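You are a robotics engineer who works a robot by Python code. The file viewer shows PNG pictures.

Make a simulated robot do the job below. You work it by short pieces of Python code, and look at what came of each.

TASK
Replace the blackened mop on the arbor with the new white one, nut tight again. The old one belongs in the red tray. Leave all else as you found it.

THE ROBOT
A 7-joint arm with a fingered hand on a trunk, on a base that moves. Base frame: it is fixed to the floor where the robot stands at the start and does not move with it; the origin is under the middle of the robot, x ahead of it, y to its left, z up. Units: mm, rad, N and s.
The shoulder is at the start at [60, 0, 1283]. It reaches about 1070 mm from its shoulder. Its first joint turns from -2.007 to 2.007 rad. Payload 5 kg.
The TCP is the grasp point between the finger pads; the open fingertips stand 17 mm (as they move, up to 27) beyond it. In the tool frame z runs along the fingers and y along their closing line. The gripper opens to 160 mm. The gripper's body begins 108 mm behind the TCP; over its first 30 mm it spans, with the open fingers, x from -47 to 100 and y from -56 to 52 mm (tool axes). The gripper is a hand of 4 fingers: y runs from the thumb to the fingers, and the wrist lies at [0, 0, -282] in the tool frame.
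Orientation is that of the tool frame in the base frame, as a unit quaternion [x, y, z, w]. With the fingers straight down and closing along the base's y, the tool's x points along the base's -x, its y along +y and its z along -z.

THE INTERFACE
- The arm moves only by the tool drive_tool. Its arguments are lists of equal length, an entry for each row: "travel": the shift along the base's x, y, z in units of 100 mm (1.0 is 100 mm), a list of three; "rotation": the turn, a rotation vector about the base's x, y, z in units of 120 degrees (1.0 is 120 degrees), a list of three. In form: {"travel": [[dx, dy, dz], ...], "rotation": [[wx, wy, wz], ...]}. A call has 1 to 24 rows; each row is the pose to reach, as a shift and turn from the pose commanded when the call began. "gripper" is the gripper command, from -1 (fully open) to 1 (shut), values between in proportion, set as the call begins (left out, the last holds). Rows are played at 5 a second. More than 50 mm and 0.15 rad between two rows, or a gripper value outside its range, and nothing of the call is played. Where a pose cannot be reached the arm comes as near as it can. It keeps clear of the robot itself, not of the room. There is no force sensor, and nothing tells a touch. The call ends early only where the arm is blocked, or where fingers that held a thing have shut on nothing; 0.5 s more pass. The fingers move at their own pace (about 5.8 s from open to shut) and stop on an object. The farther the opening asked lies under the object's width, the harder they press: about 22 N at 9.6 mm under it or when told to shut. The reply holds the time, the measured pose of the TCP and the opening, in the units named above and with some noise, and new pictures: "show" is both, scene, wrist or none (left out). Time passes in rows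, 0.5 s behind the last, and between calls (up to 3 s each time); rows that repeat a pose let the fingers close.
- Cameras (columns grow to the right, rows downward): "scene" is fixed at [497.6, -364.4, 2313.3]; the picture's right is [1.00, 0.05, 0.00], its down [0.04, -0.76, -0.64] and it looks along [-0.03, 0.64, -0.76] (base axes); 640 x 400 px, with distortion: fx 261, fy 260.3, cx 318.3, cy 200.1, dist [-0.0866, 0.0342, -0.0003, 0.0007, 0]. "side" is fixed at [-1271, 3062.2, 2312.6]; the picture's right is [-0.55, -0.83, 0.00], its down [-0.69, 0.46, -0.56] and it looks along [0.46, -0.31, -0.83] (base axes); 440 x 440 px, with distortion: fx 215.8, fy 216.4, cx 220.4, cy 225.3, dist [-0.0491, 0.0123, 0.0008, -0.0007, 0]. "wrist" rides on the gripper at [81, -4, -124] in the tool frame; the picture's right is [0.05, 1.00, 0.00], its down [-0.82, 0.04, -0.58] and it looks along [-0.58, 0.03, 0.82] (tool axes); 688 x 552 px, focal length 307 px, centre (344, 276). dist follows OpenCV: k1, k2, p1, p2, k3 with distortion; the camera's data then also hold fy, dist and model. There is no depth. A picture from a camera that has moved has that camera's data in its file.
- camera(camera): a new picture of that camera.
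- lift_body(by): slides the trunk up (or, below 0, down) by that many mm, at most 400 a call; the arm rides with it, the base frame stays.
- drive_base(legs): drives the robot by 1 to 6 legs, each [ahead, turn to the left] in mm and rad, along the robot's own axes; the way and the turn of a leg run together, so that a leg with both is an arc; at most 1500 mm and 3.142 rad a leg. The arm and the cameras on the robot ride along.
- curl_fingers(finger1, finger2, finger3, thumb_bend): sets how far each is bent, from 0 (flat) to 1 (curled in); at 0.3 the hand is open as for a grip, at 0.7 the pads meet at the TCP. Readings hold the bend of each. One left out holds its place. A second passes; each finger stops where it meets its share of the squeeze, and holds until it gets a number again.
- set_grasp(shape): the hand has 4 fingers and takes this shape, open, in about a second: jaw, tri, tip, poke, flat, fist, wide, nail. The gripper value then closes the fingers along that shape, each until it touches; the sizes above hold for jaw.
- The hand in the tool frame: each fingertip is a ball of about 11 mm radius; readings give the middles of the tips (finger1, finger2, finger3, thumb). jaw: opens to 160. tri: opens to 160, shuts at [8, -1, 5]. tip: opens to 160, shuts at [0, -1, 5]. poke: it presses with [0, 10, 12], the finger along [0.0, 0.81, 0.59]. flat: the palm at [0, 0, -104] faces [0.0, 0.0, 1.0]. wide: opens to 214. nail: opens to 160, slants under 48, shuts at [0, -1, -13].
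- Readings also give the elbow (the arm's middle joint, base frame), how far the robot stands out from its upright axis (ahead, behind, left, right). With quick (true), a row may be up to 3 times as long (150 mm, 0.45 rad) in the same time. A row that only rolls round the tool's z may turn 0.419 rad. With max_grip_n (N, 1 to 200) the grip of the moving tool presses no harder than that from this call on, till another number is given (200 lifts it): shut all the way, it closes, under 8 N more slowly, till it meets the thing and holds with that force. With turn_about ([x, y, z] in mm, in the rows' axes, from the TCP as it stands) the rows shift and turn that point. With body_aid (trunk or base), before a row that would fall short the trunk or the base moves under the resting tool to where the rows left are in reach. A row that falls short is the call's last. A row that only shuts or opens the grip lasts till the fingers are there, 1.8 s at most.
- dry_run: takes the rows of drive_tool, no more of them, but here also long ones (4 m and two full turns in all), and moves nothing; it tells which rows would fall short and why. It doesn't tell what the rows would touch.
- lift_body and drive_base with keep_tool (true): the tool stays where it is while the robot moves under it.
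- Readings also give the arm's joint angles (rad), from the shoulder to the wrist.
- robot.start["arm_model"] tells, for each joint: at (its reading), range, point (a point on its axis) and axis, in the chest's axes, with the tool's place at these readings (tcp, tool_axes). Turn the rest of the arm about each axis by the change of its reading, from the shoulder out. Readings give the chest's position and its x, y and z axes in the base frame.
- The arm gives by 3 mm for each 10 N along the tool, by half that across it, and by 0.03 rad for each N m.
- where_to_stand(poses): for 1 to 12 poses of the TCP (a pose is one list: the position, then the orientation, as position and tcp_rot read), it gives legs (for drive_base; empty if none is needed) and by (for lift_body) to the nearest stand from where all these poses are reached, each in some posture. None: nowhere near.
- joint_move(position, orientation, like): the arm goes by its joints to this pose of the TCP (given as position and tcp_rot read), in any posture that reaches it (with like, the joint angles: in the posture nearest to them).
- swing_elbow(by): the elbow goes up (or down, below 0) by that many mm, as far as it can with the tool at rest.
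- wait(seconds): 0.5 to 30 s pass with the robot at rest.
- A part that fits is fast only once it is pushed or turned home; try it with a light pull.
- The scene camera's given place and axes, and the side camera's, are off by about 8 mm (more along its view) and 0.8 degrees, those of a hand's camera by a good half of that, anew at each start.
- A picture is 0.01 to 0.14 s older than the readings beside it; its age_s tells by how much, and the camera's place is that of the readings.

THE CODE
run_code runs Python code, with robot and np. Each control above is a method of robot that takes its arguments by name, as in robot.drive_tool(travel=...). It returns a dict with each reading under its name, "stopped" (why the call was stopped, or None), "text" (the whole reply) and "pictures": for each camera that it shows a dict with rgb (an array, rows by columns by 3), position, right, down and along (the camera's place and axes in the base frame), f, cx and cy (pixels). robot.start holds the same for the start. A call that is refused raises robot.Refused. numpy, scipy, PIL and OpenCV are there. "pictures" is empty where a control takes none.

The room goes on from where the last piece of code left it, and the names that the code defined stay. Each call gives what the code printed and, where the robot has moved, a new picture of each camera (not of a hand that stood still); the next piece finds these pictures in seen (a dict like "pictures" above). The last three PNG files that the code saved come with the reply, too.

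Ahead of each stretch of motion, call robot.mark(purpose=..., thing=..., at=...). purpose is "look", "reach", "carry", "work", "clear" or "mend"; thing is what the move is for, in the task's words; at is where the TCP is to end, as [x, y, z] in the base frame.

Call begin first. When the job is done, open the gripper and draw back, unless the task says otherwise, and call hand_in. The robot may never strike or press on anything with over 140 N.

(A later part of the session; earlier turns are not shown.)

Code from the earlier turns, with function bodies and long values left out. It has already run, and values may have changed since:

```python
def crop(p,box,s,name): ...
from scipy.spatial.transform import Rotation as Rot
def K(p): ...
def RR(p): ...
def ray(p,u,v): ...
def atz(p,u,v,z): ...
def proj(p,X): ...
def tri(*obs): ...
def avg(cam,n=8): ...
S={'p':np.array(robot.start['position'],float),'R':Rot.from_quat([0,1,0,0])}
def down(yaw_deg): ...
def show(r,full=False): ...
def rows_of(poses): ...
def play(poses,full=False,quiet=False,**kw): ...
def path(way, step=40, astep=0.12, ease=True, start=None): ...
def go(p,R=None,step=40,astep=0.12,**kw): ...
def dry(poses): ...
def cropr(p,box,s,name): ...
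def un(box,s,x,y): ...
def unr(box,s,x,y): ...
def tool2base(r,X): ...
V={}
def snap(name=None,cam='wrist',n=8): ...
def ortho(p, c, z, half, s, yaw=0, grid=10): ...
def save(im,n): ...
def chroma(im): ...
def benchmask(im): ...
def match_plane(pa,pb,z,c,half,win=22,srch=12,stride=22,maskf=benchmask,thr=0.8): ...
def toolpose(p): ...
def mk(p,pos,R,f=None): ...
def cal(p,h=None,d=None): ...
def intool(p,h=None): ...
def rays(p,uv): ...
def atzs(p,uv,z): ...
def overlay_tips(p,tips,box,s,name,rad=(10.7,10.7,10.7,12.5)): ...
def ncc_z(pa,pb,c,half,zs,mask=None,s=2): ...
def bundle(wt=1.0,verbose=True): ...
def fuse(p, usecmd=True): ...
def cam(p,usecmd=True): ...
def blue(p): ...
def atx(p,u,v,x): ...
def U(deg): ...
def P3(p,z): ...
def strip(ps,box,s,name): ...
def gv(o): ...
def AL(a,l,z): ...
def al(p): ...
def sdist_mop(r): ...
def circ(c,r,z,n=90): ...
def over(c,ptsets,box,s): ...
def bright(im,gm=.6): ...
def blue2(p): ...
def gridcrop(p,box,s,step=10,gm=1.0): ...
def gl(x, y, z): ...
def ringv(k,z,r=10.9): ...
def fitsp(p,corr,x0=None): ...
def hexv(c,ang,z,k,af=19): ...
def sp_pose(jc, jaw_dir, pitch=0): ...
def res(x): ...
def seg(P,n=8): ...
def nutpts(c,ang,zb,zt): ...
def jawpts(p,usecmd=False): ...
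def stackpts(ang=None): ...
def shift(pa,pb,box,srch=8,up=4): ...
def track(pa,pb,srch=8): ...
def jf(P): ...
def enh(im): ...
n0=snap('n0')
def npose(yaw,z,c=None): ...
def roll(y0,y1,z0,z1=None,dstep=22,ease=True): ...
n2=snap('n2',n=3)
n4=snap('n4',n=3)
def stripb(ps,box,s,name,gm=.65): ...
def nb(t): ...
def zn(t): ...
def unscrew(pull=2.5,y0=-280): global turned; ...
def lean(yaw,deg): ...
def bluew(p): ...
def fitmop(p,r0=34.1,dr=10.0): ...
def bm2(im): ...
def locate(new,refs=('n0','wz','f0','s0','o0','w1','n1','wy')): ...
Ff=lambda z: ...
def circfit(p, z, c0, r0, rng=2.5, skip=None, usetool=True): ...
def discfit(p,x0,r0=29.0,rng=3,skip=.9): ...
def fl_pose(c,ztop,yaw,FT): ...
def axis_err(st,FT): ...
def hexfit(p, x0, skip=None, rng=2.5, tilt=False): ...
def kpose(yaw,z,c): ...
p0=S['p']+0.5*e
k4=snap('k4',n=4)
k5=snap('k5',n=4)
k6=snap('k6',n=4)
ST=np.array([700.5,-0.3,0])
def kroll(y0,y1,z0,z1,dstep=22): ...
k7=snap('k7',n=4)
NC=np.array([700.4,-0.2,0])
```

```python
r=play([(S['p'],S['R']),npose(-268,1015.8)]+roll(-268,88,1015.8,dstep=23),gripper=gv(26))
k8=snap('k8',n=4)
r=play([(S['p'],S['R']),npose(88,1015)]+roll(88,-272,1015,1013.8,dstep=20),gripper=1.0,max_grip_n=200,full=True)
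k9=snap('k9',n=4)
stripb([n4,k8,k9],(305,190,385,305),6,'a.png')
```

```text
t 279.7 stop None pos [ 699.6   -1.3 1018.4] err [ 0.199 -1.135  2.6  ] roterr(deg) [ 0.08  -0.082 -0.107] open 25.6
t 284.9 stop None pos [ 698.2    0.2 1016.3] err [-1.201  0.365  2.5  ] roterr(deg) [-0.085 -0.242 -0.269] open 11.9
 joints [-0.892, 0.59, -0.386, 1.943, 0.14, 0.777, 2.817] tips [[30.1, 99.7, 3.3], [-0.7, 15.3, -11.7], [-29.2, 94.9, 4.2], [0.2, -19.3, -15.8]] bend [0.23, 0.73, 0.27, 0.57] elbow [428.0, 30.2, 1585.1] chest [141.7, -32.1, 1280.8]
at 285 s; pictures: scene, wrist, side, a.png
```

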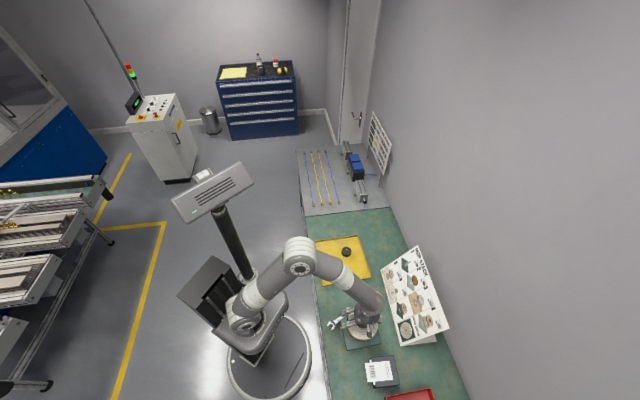

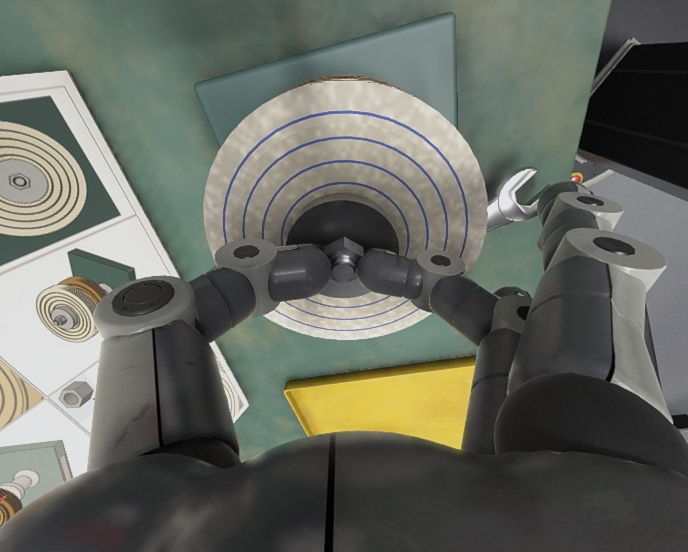

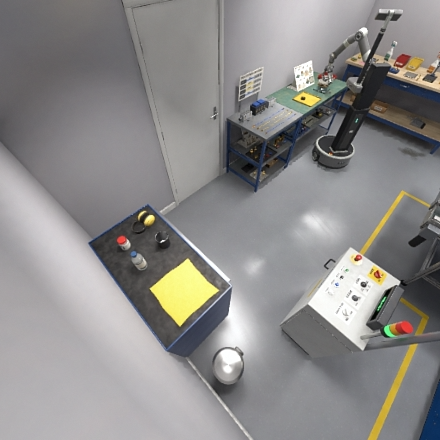

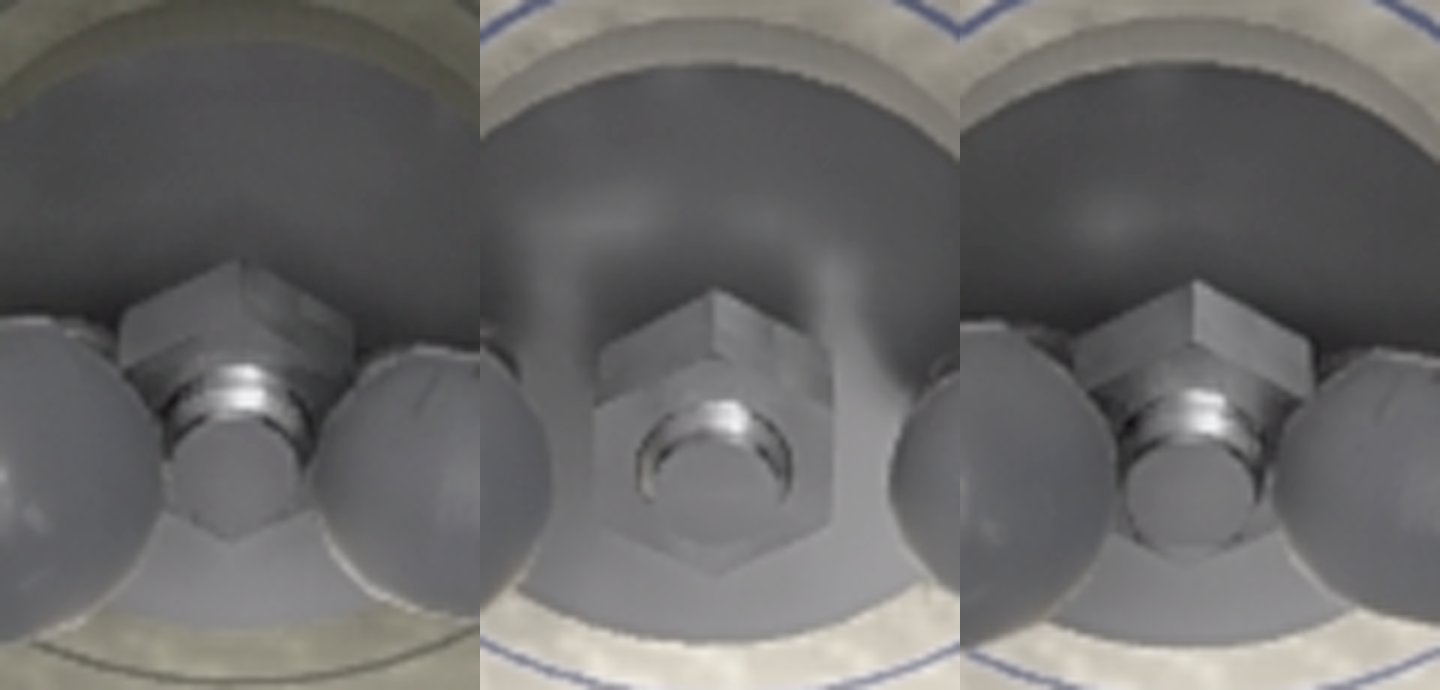

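```python
r=play([(S['p'],S['R']),npose(-268,1015.8)]+roll(-268,88,1015.8,dstep=23),gripper=gv(26))
ka=snap('ka',n=4)
r=play([npose(88,1013)]*2+roll(88,-190,1013,1012,dstep=17),gripper=1.0,full=True)
kb=snap('kb',n=4)
stripb([n2,ka,kb],(305,190,385,305),6,'a.png')
```

```text
t 290.0 stop None pos [ 699.4    0.6 1016.9] err [-0.001  0.765  1.1  ] roterr(deg) [ 0.162 -0.003  0.055] open 26.8
t 294.4 stop None pos [ 699.3   -0.8 1013.9] err [-0.926  0.385  1.9  ] roterr(deg) [-0.124 -0.104 -0.327] open 12.4
 joints [-0.616, 0.564, -0.054, 1.939, -0.143, 0.742, 1.634] tips [[30.1, 95.1, 4.3], [0.3, 15.7, -12.2], [-30.2, 93.8, 3.5], [0.2, -20.4, -14.0]] bend [0.27, 0.73, 0.27, 0.57] elbow [435.2, -24.4, 1587.8] chest [142.7, -34.2, 1282.0]
at 294 s; pictures: scene, wrist, side, a.png
```

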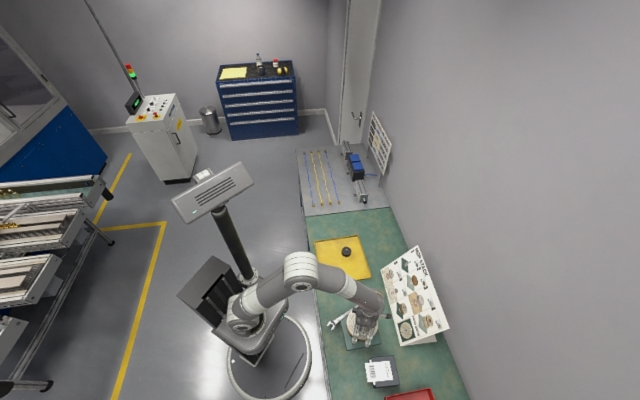

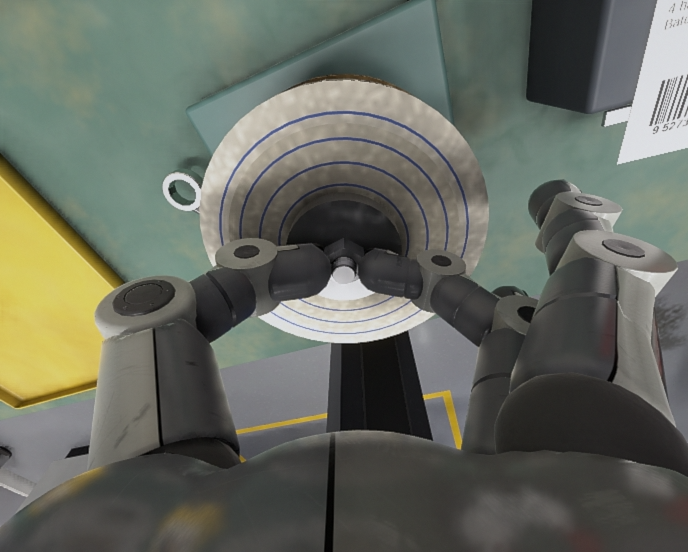

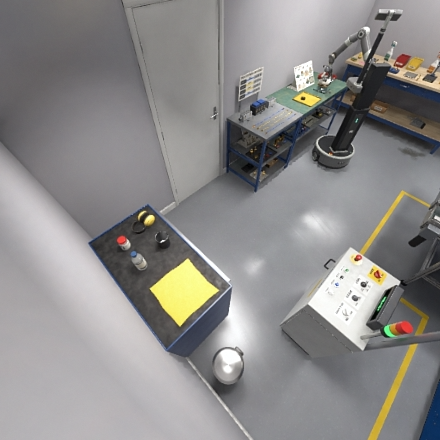

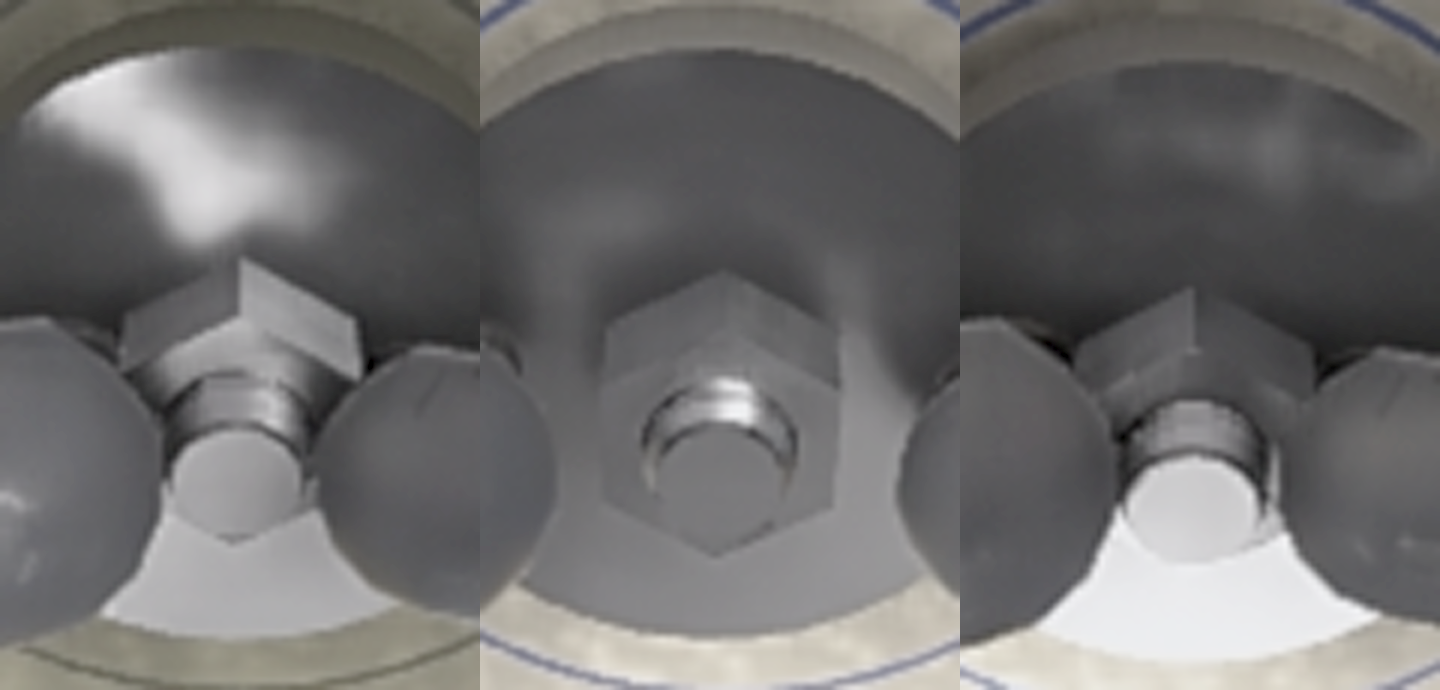

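```python
L=[]; yaw=-190
def nutshift(a,b):
    return shift(a,b,(334,234,354,252),5)
for i in range(3):
    r=play(roll(yaw,yaw-18,1012,dstep=7)); yaw-=18; p=snap('t%d'%-yaw,n=4); L.append(p); d,v=nutshift(kb if i==0 else L[-2],p); print(yaw,d,v,r['fingertips'][1],r['fingertips'][3])
    if abs(d[0])>1.2 or r['stopped']: break
stripb([kb]+L,(305,190,385,305),5,'a.png')
```

```text
t 295.5 stop None pos [ 699.    -0.7 1013.8] err [-0.931  0.383  1.8  ] roterr(deg) [ 0.083 -0.139 -0.128] open 12.4
-208 [-2.  1.] 0.35 [0.3, 15.7, -12.2] [0.2, -20.4, -14.0]
at 295 s; pictures: scene, wrist, side, a.png
```

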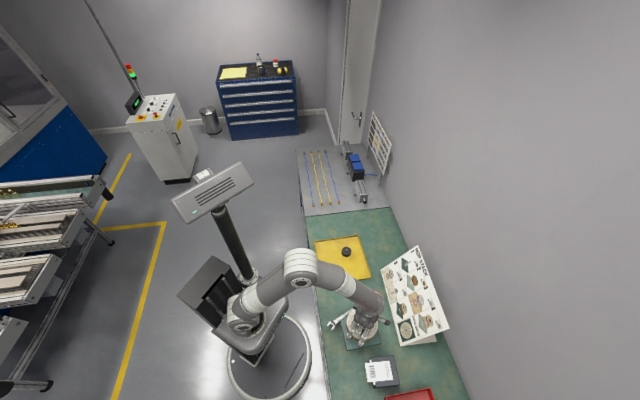

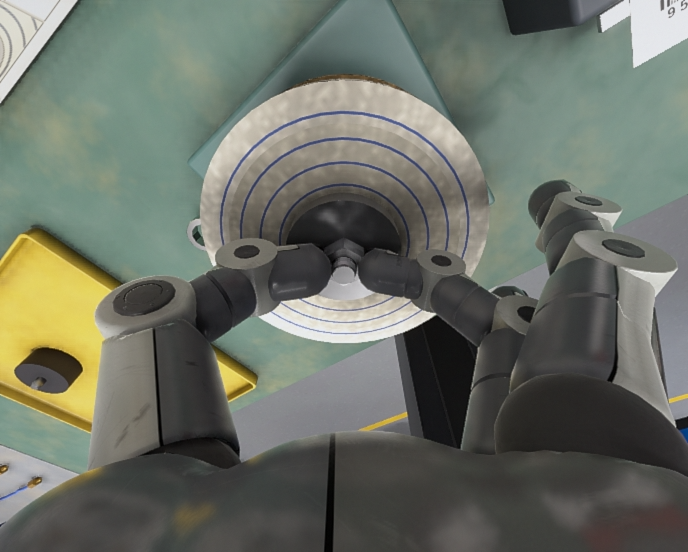

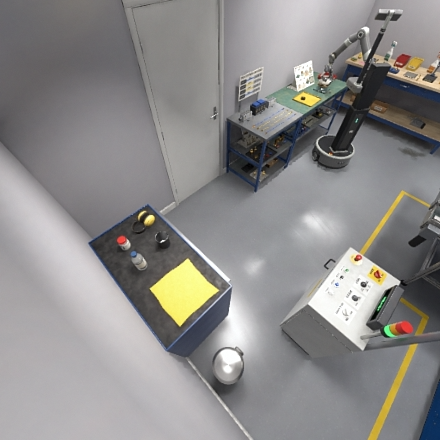

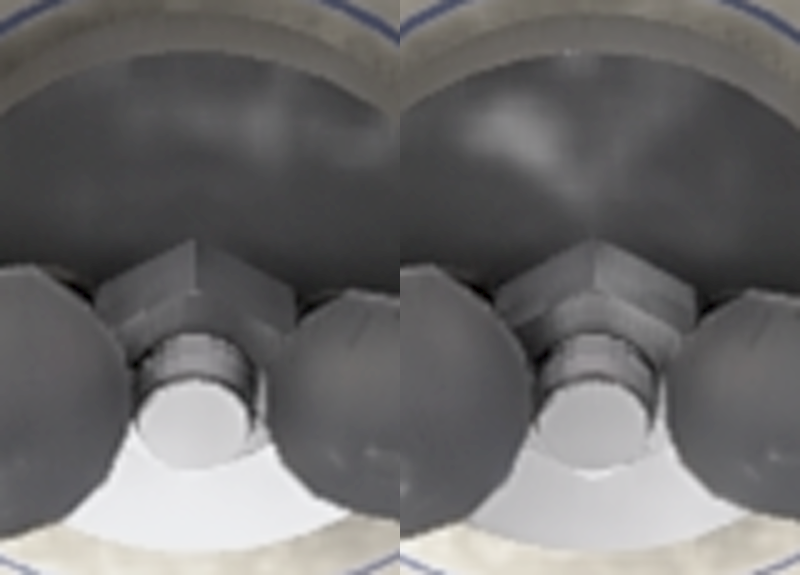

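```python
r=play(roll(-208,-238,1012,dstep=7),full=True); t238=snap('t238',n=4)
stripb([n2,V['t208'],t238],(305,190,385,305),6,'a.png')
```

```text
t 297.0 stop None pos [ 698.9   -0.9 1013.5] err [-0.652 -0.17   1.5  ] roterr(deg) [ 0.356 -0.066 -0.41 ] open 12.3
 joints [-0.777, 0.578, -0.248, 1.941, 0.037, 0.754, 2.316] tips [[30.1, 95.1, 4.3], [0.3, 15.7, -12.2], [-30.2, 93.8, 3.5], [0.2, -20.4, -14.0]] bend [0.27, 0.72, 0.27, 0.57] elbow [429.2, 7.0, 1584.2] chest [142.4, -34.5, 1282.3]
at 297 s; pictures: scene, wrist, side, a.png
```

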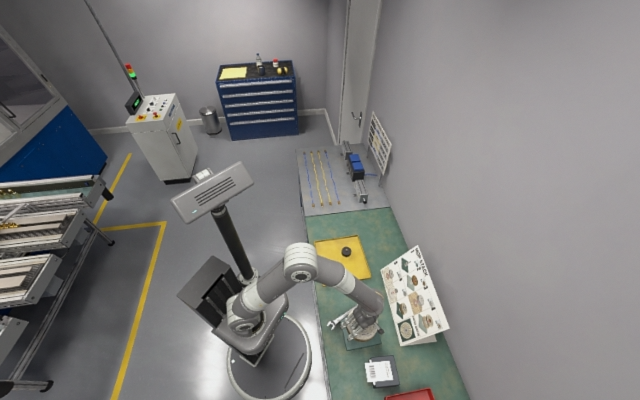

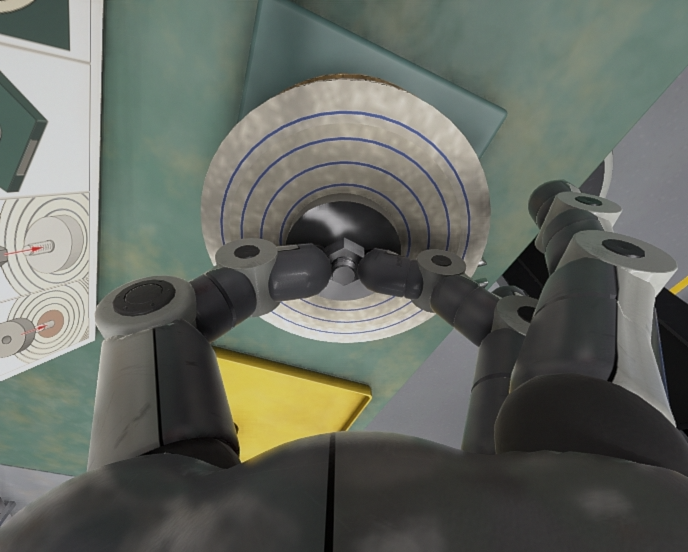

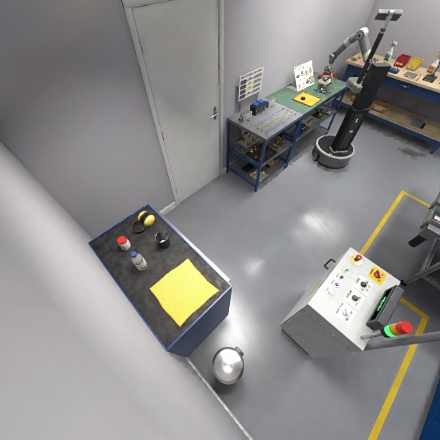

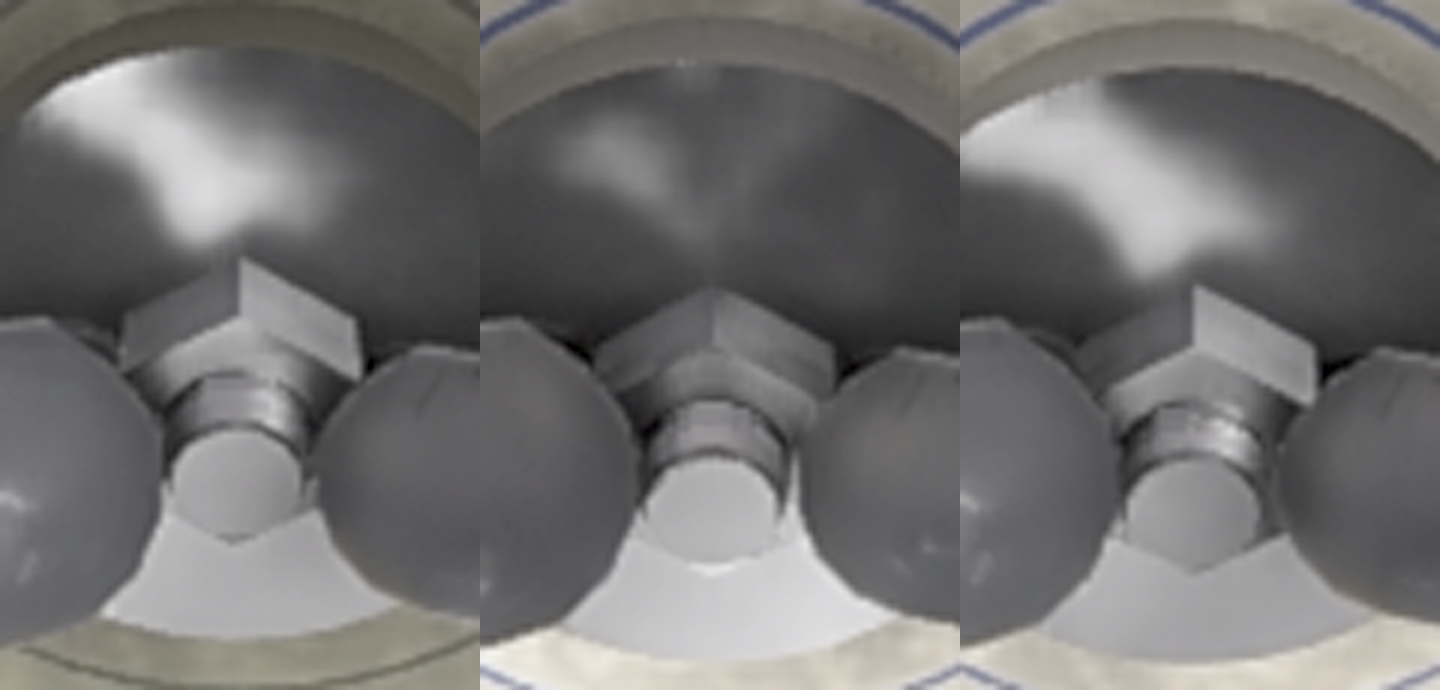

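```python
r=play(roll(-238,-256,1012,dstep=6),full=True); t256=snap('t256',n=4)
L=[t238,t256]
if abs(r['opening']-12.3)<0.8:
    r=play(roll(-256,-274,1012,dstep=6),full=True); t274=snap('t274',n=4); L.append(t274)
stripb(L,(305,190,385,305),6,'a.png')
```

```text
t 298.0 stop None pos [ 698.8   -0.6 1013.7] err [-0.63  -0.158  1.7  ] roterr(deg) [0.    0.    0.059] open 11.8
 joints [-0.85, 0.59, -0.335, 1.941, 0.105, 0.766, 2.567] tips [[30.1, 95.1, 4.3], [0.3, 15.7, -12.2], [-30.2, 93.8, 3.5], [0.2, -20.4, -14.0]] bend [0.27, 0.72, 0.27, 0.57] elbow [428.9, 23.6, 1582.9] chest [142.3, -34.3, 1282.3]
t 299.1 stop None pos [ 700.4    0.1 1013.6] err [0.998 0.23  1.6  ] roterr(deg) [ 0.073 -0.246 -0.134] open 11.8
 joints [-0.922, 0.602, -0.421, 1.944, 0.182, 0.777, 2.819] tips [[30.1, 95.1, 4.3], [0.3, 15.7, -12.2], [-30.2, 93.8, 3.5], [0.2, -20.4, -14.0]] bend [0.27, 0.72, 0.27, 0.57] elbow [426.2, 39.9, 1577.3] chest [142.4, -34.6, 1282.3]
at 299 s; pictures: scene, wrist, side, a.png
```

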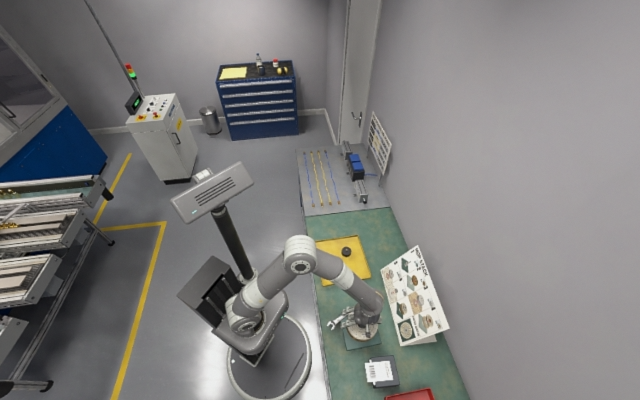

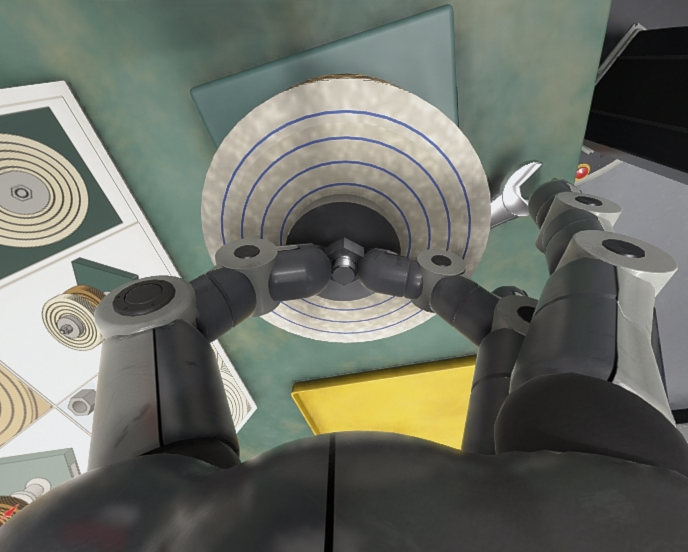

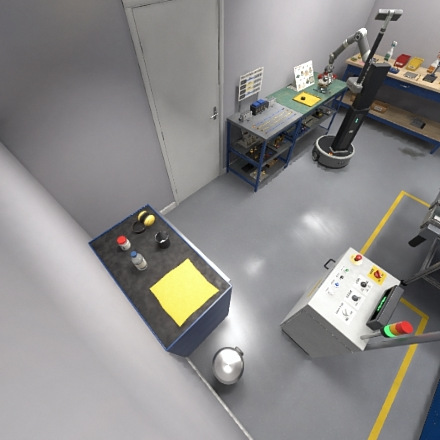

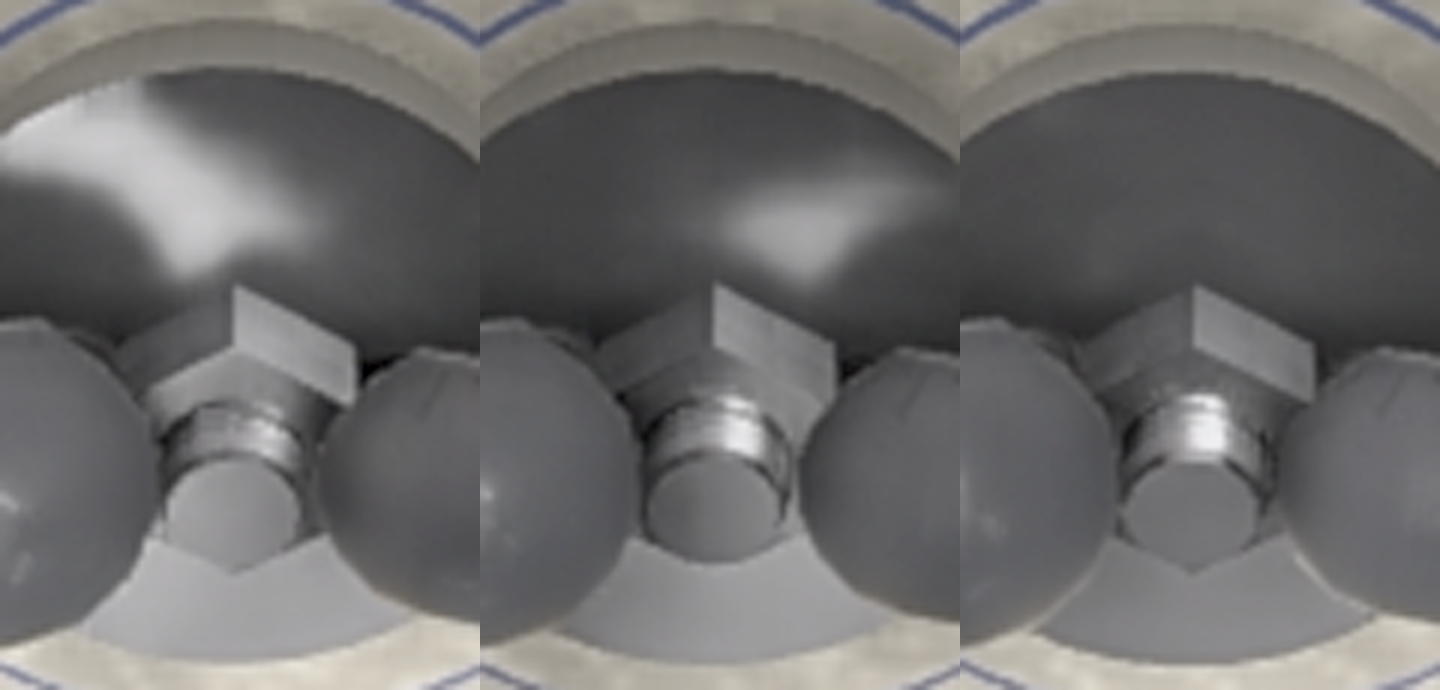

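```python
r=play([(S['p'],S['R']),npose(-271,1015)]+roll(-271,-154,1015,dstep=22),gripper=gv(26))
kc=snap('kc',n=4)
r=play([npose(-154,1012)]*6+roll(-154,-174,1012,dstep=5),gripper=1.0,full=True)
kd=snap('kd',n=4)
stripb([t274,kc,kd],(305,190,385,305),6,'a.png')
```

```text
t 302.1 stop None pos [ 700.3   -1.6 1016.1] err [-0.538 -0.501  1.1  ] roterr(deg) [-0.137  0.086  0.35 ] open 26.0
t 304.5 stop None pos [ 699.3   -1.1 1013.8] err [-1.205  0.095  1.8  ] roterr(deg) [0.217 0.241 0.188] open 12.0
 joints [-0.579, 0.567, -0.01, 1.934, -0.178, 0.747, 1.368] tips [[30.5, 94.2, 3.7], [0.2, 15.0, -11.4], [-28.8, 96.9, 3.6], [0.0, -20.4, -14.7]] bend [0.27, 0.73, 0.24, 0.57] elbow [435.5, -29.7, 1585.9] chest [142.5, -34.6, 1282.3]
at 305 s; pictures: scene, wrist, side, a.png
```

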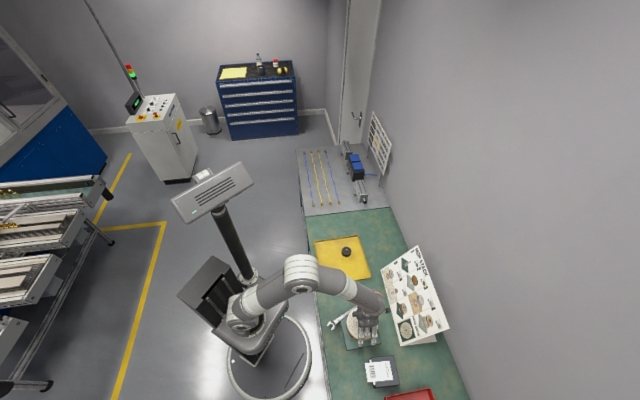

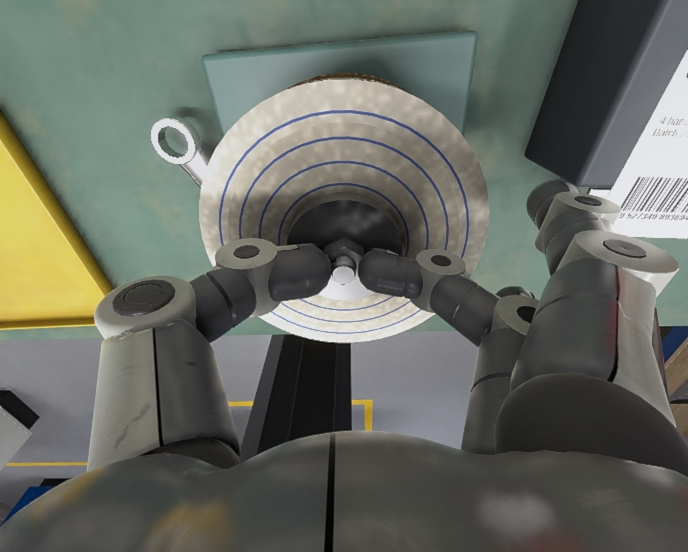

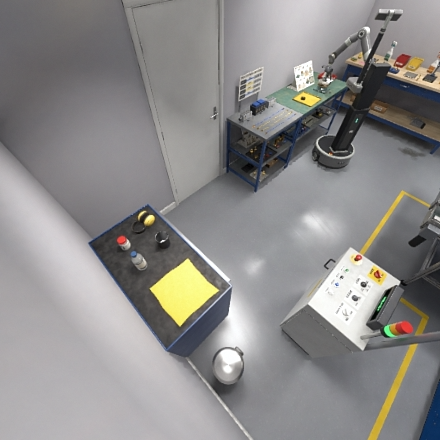

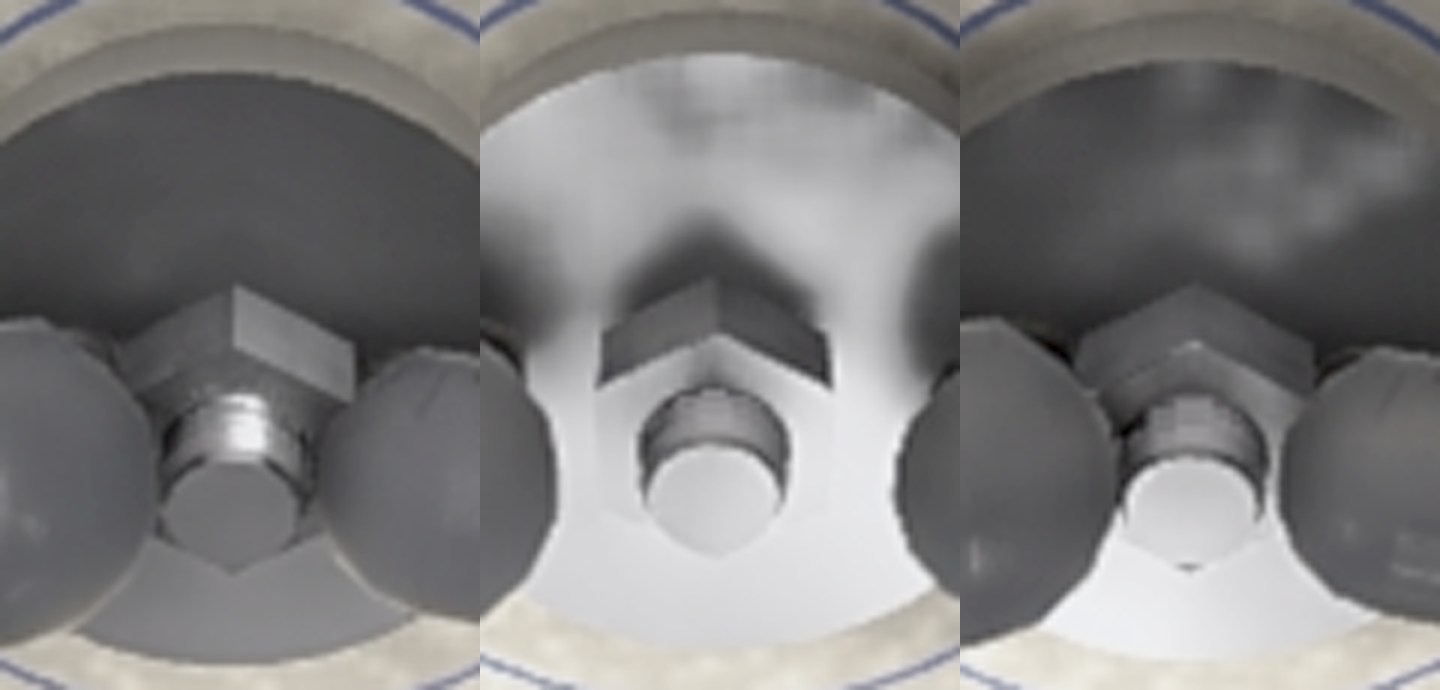

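```python
L=[kd]; yaw=-174; tp=np.array(r['fingertips'])[[1,3]]; op=r['opening']
for i in range(3):
    r=play(roll(yaw,yaw-16,1012,dstep=5.5)); yaw-=16; p=snap('v%d'%-yaw,n=4); L.append(p); print(yaw,r['fingertips'][1],r['fingertips'][3])
    if r['stopped'] or abs(r['opening']-op)>0.9 or np.abs(np.array(r['fingertips'])[[1,3]]-tp).max()>1.2: break
stripb(L,(305,190,385,305),5,'a.png')
```

```text
t 305.7 stop None pos [ 699.1   -1.  1013.9] err [-1.126  0.185  1.9  ] roterr(deg) [ 0.02   0.228 -0.212] open 12.0
-190 [0.2, 15.0, -11.4] [0.0, -20.4, -14.7]
t 306.8 stop None pos [ 698.8   -0.9 1013.7] err [-1.162  0.199  1.7  ] roterr(deg) [ 0.275  0.172 -0.35 ] open 12.0
-206 [0.2, 15.0, -11.4] [0.0, -20.4, -14.7]
t 307.9 stop None pos [ 698.6   -0.1 1014.8] err [-1.131  0.843  2.8  ] roterr(deg) [ 0.173 -0.189  0.419] open 11.3
-222 [-0.4, 16.1, -10.4] [0.0, -20.4, -14.7]
at 308 s; pictures: scene, wrist, side, a.png
```

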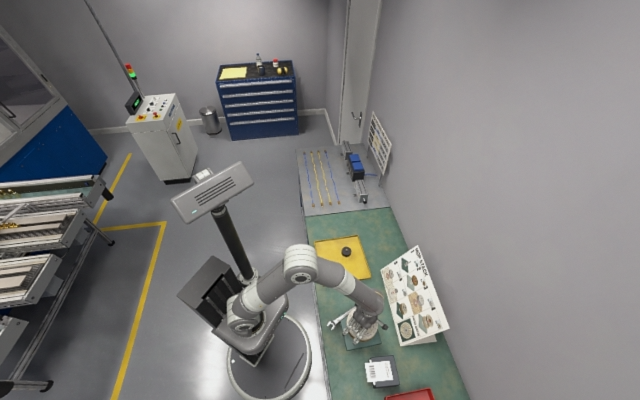

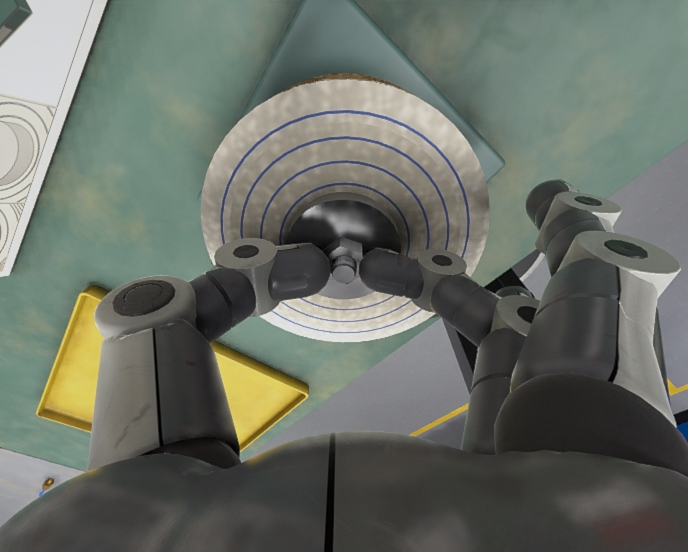

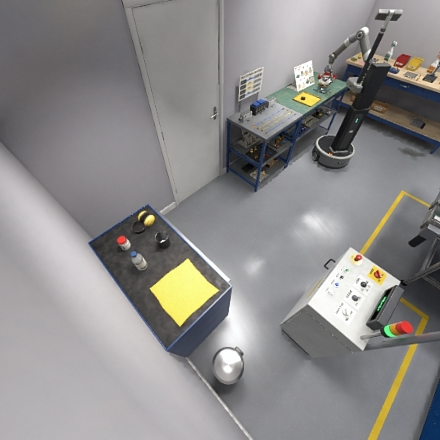

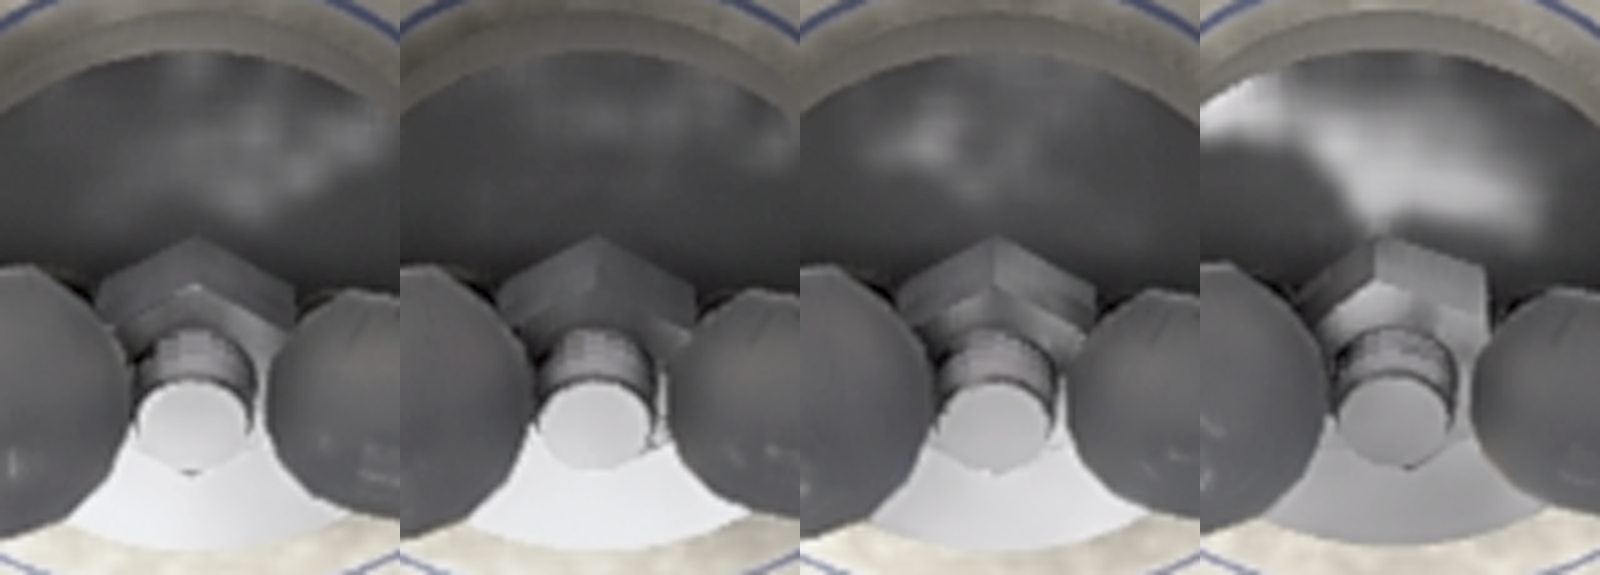

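```python
r=play(roll(-222,-232,1012,dstep=3.5),full=True); v232=snap('v232',n=4)
robot.mark(purpose='clear',thing='nut',at=[700,0,1060])
r=play([(S['p'],S['R'])]+[npose(-232,z) for z in (1018,1028,1036)],gripper=gv(34),full=True); v3=snap('v3')
stripb([V['v206'],V['v222'],v232,v3],(305,190,385,305),5,'a.png')
save(np.hstack([bright(ortho(cam(p,False),NC,1023.3,(18,18),11),.7) for p in (V['v206'],V['v222'],v232,v3)]),'b.png')
stripb([n0,v3],(305,195,385,275),10,'c.png',1)
```

```text
t 308.9 stop None pos [ 698.8    0.6 1015.9] err [-0.812  1.416  3.9  ] roterr(deg) [0.306 0.105 0.458] open 11.2
 joints [-0.784, 0.576, -0.257, 1.941, 0.04, 0.759, 2.196] tips [[30.5, 94.2, 3.7], [-0.4, 16.1, -10.4], [-28.8, 96.9, 3.6], [0.1, -21.5, -12.1]] bend [0.28, 0.72, 0.25, 0.57] elbow [430.9, 9.3, 1586.0] chest [142.2, -34.4, 1282.5]
t 311.2 stop None pos [ 699.    -0.6 1037.7] err [-0.612  0.216  1.7  ] roterr(deg) [ 0.203  0.156 -0.054] open 34.1
 joints [-0.799, 0.536, -0.274, 1.936, 0.009, 0.815, 2.199] tips [[30.0, 123.4, -14.6], [-1.6, 28.1, -11.0], [-30.4, 123.6, -15.9], [0.0, -29.6, -14.7]] bend [0.02, 0.66, 0.02, 0.51] elbow [416.2, 6.9, 1594.3] chest [142.5, -34.5, 1282.4]
at 311 s; pictures: scene, wrist, side, a.png, b.png, c.png
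```

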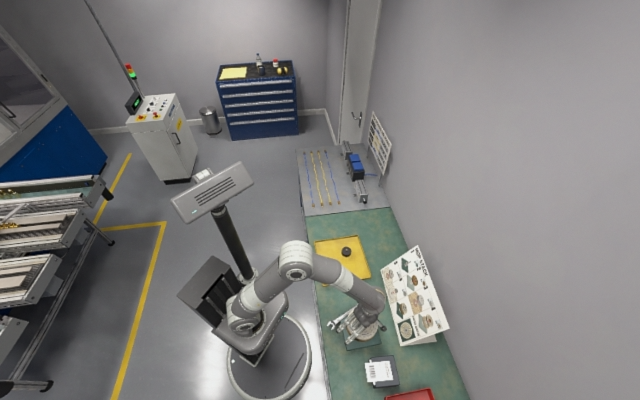

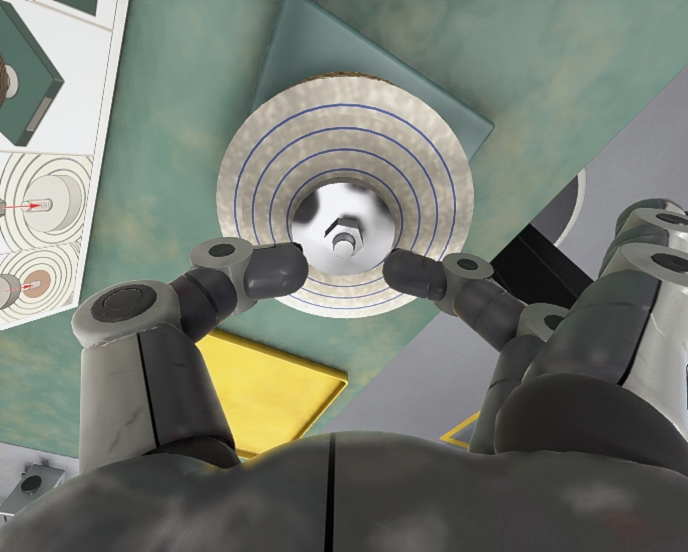

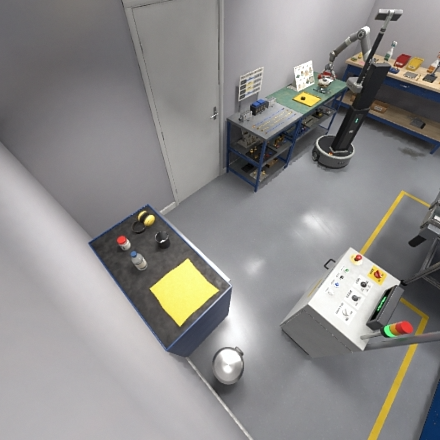

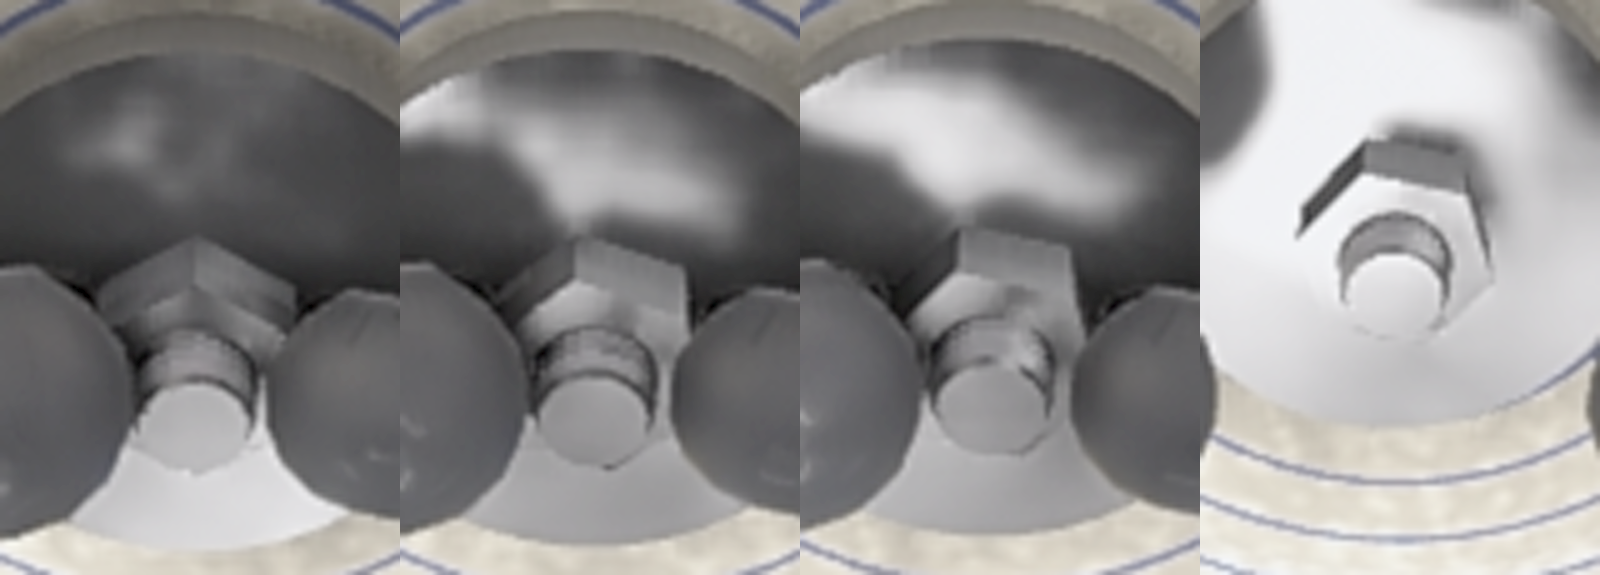

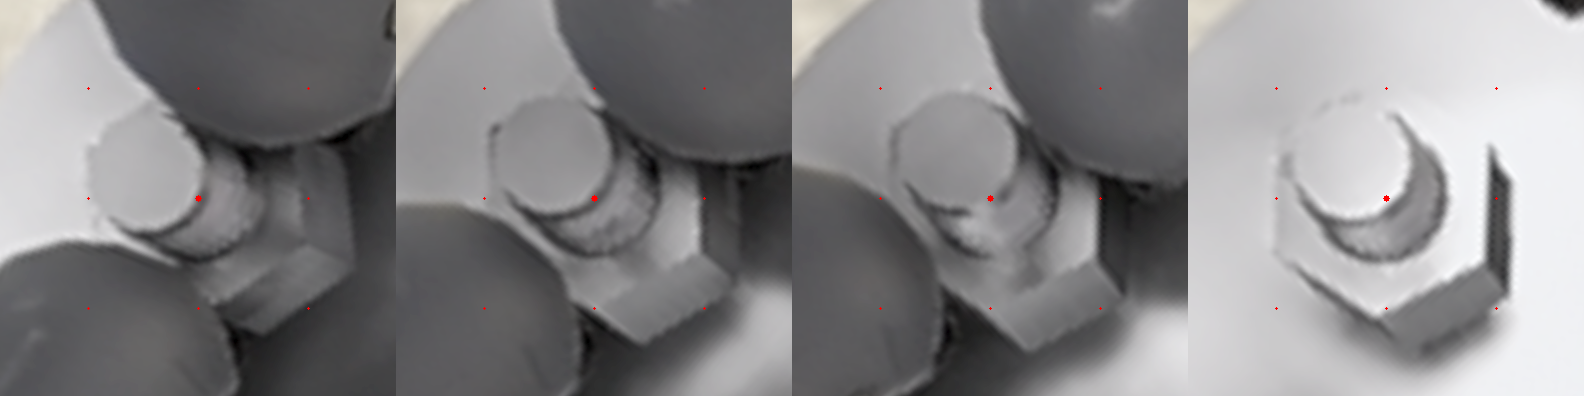

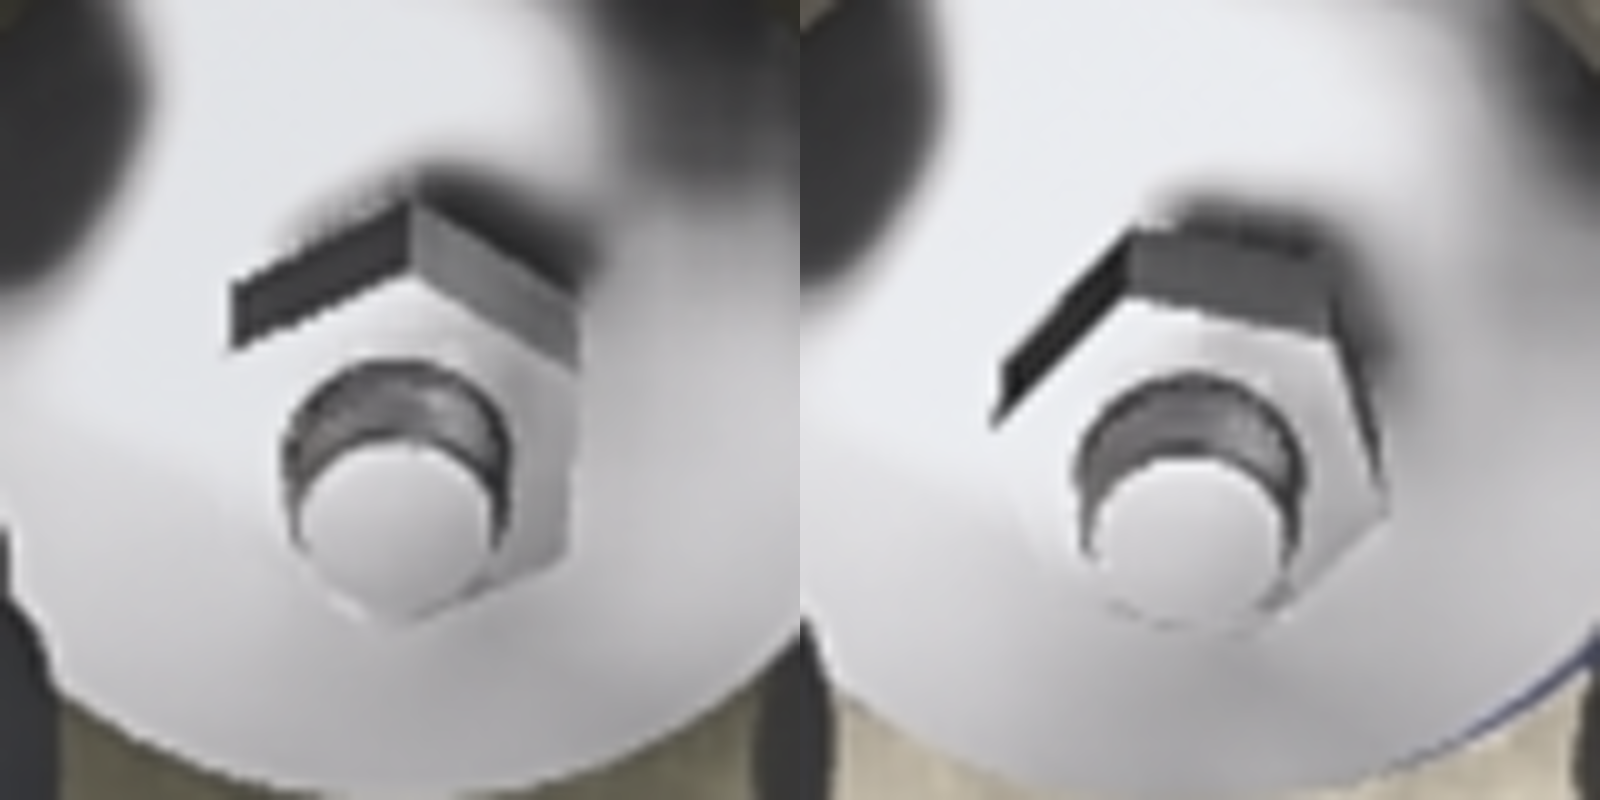

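```python
for k in ('k9','kb','t208','t238','t256','t274','kc','kd','v190','v206','v222','v232','v3'):
    p=V[k]; pt,Rt=toolpose(p); a=np.degrees((Rt*p['cmd'][1].inv()).as_rotvec())[2]; b=np.degrees((Rot.from_quat(p['read']['tcp_rot'])*p['cmd'][1].inv()).as_rotvec())[2]
    print(k,round(a,2),round(b,2))
save(np.vstack([np.hstack([ortho(cam(V[k],False),(625,55),903,(130,110),3,grid=20) for k in ks]) for ks in (('wy','s0'),('k3','k0'))]),'a.png')
```

```text
k9 -0.22 -0.27
kb -0.27 -0.33
t208 -0.06 -0.13
t238 -0.24 -0.41
t256 0.1 0.06
t274 -0.1 -0.13
kc 0.49 0.35
kd 0.18 0.19
v190 -0.19 -0.21
v206 -0.2 -0.35
v222 0.47 0.42
v232 0.53 0.46
v3 -0.1 -0.05
at 311 s; pictures: a.png
```

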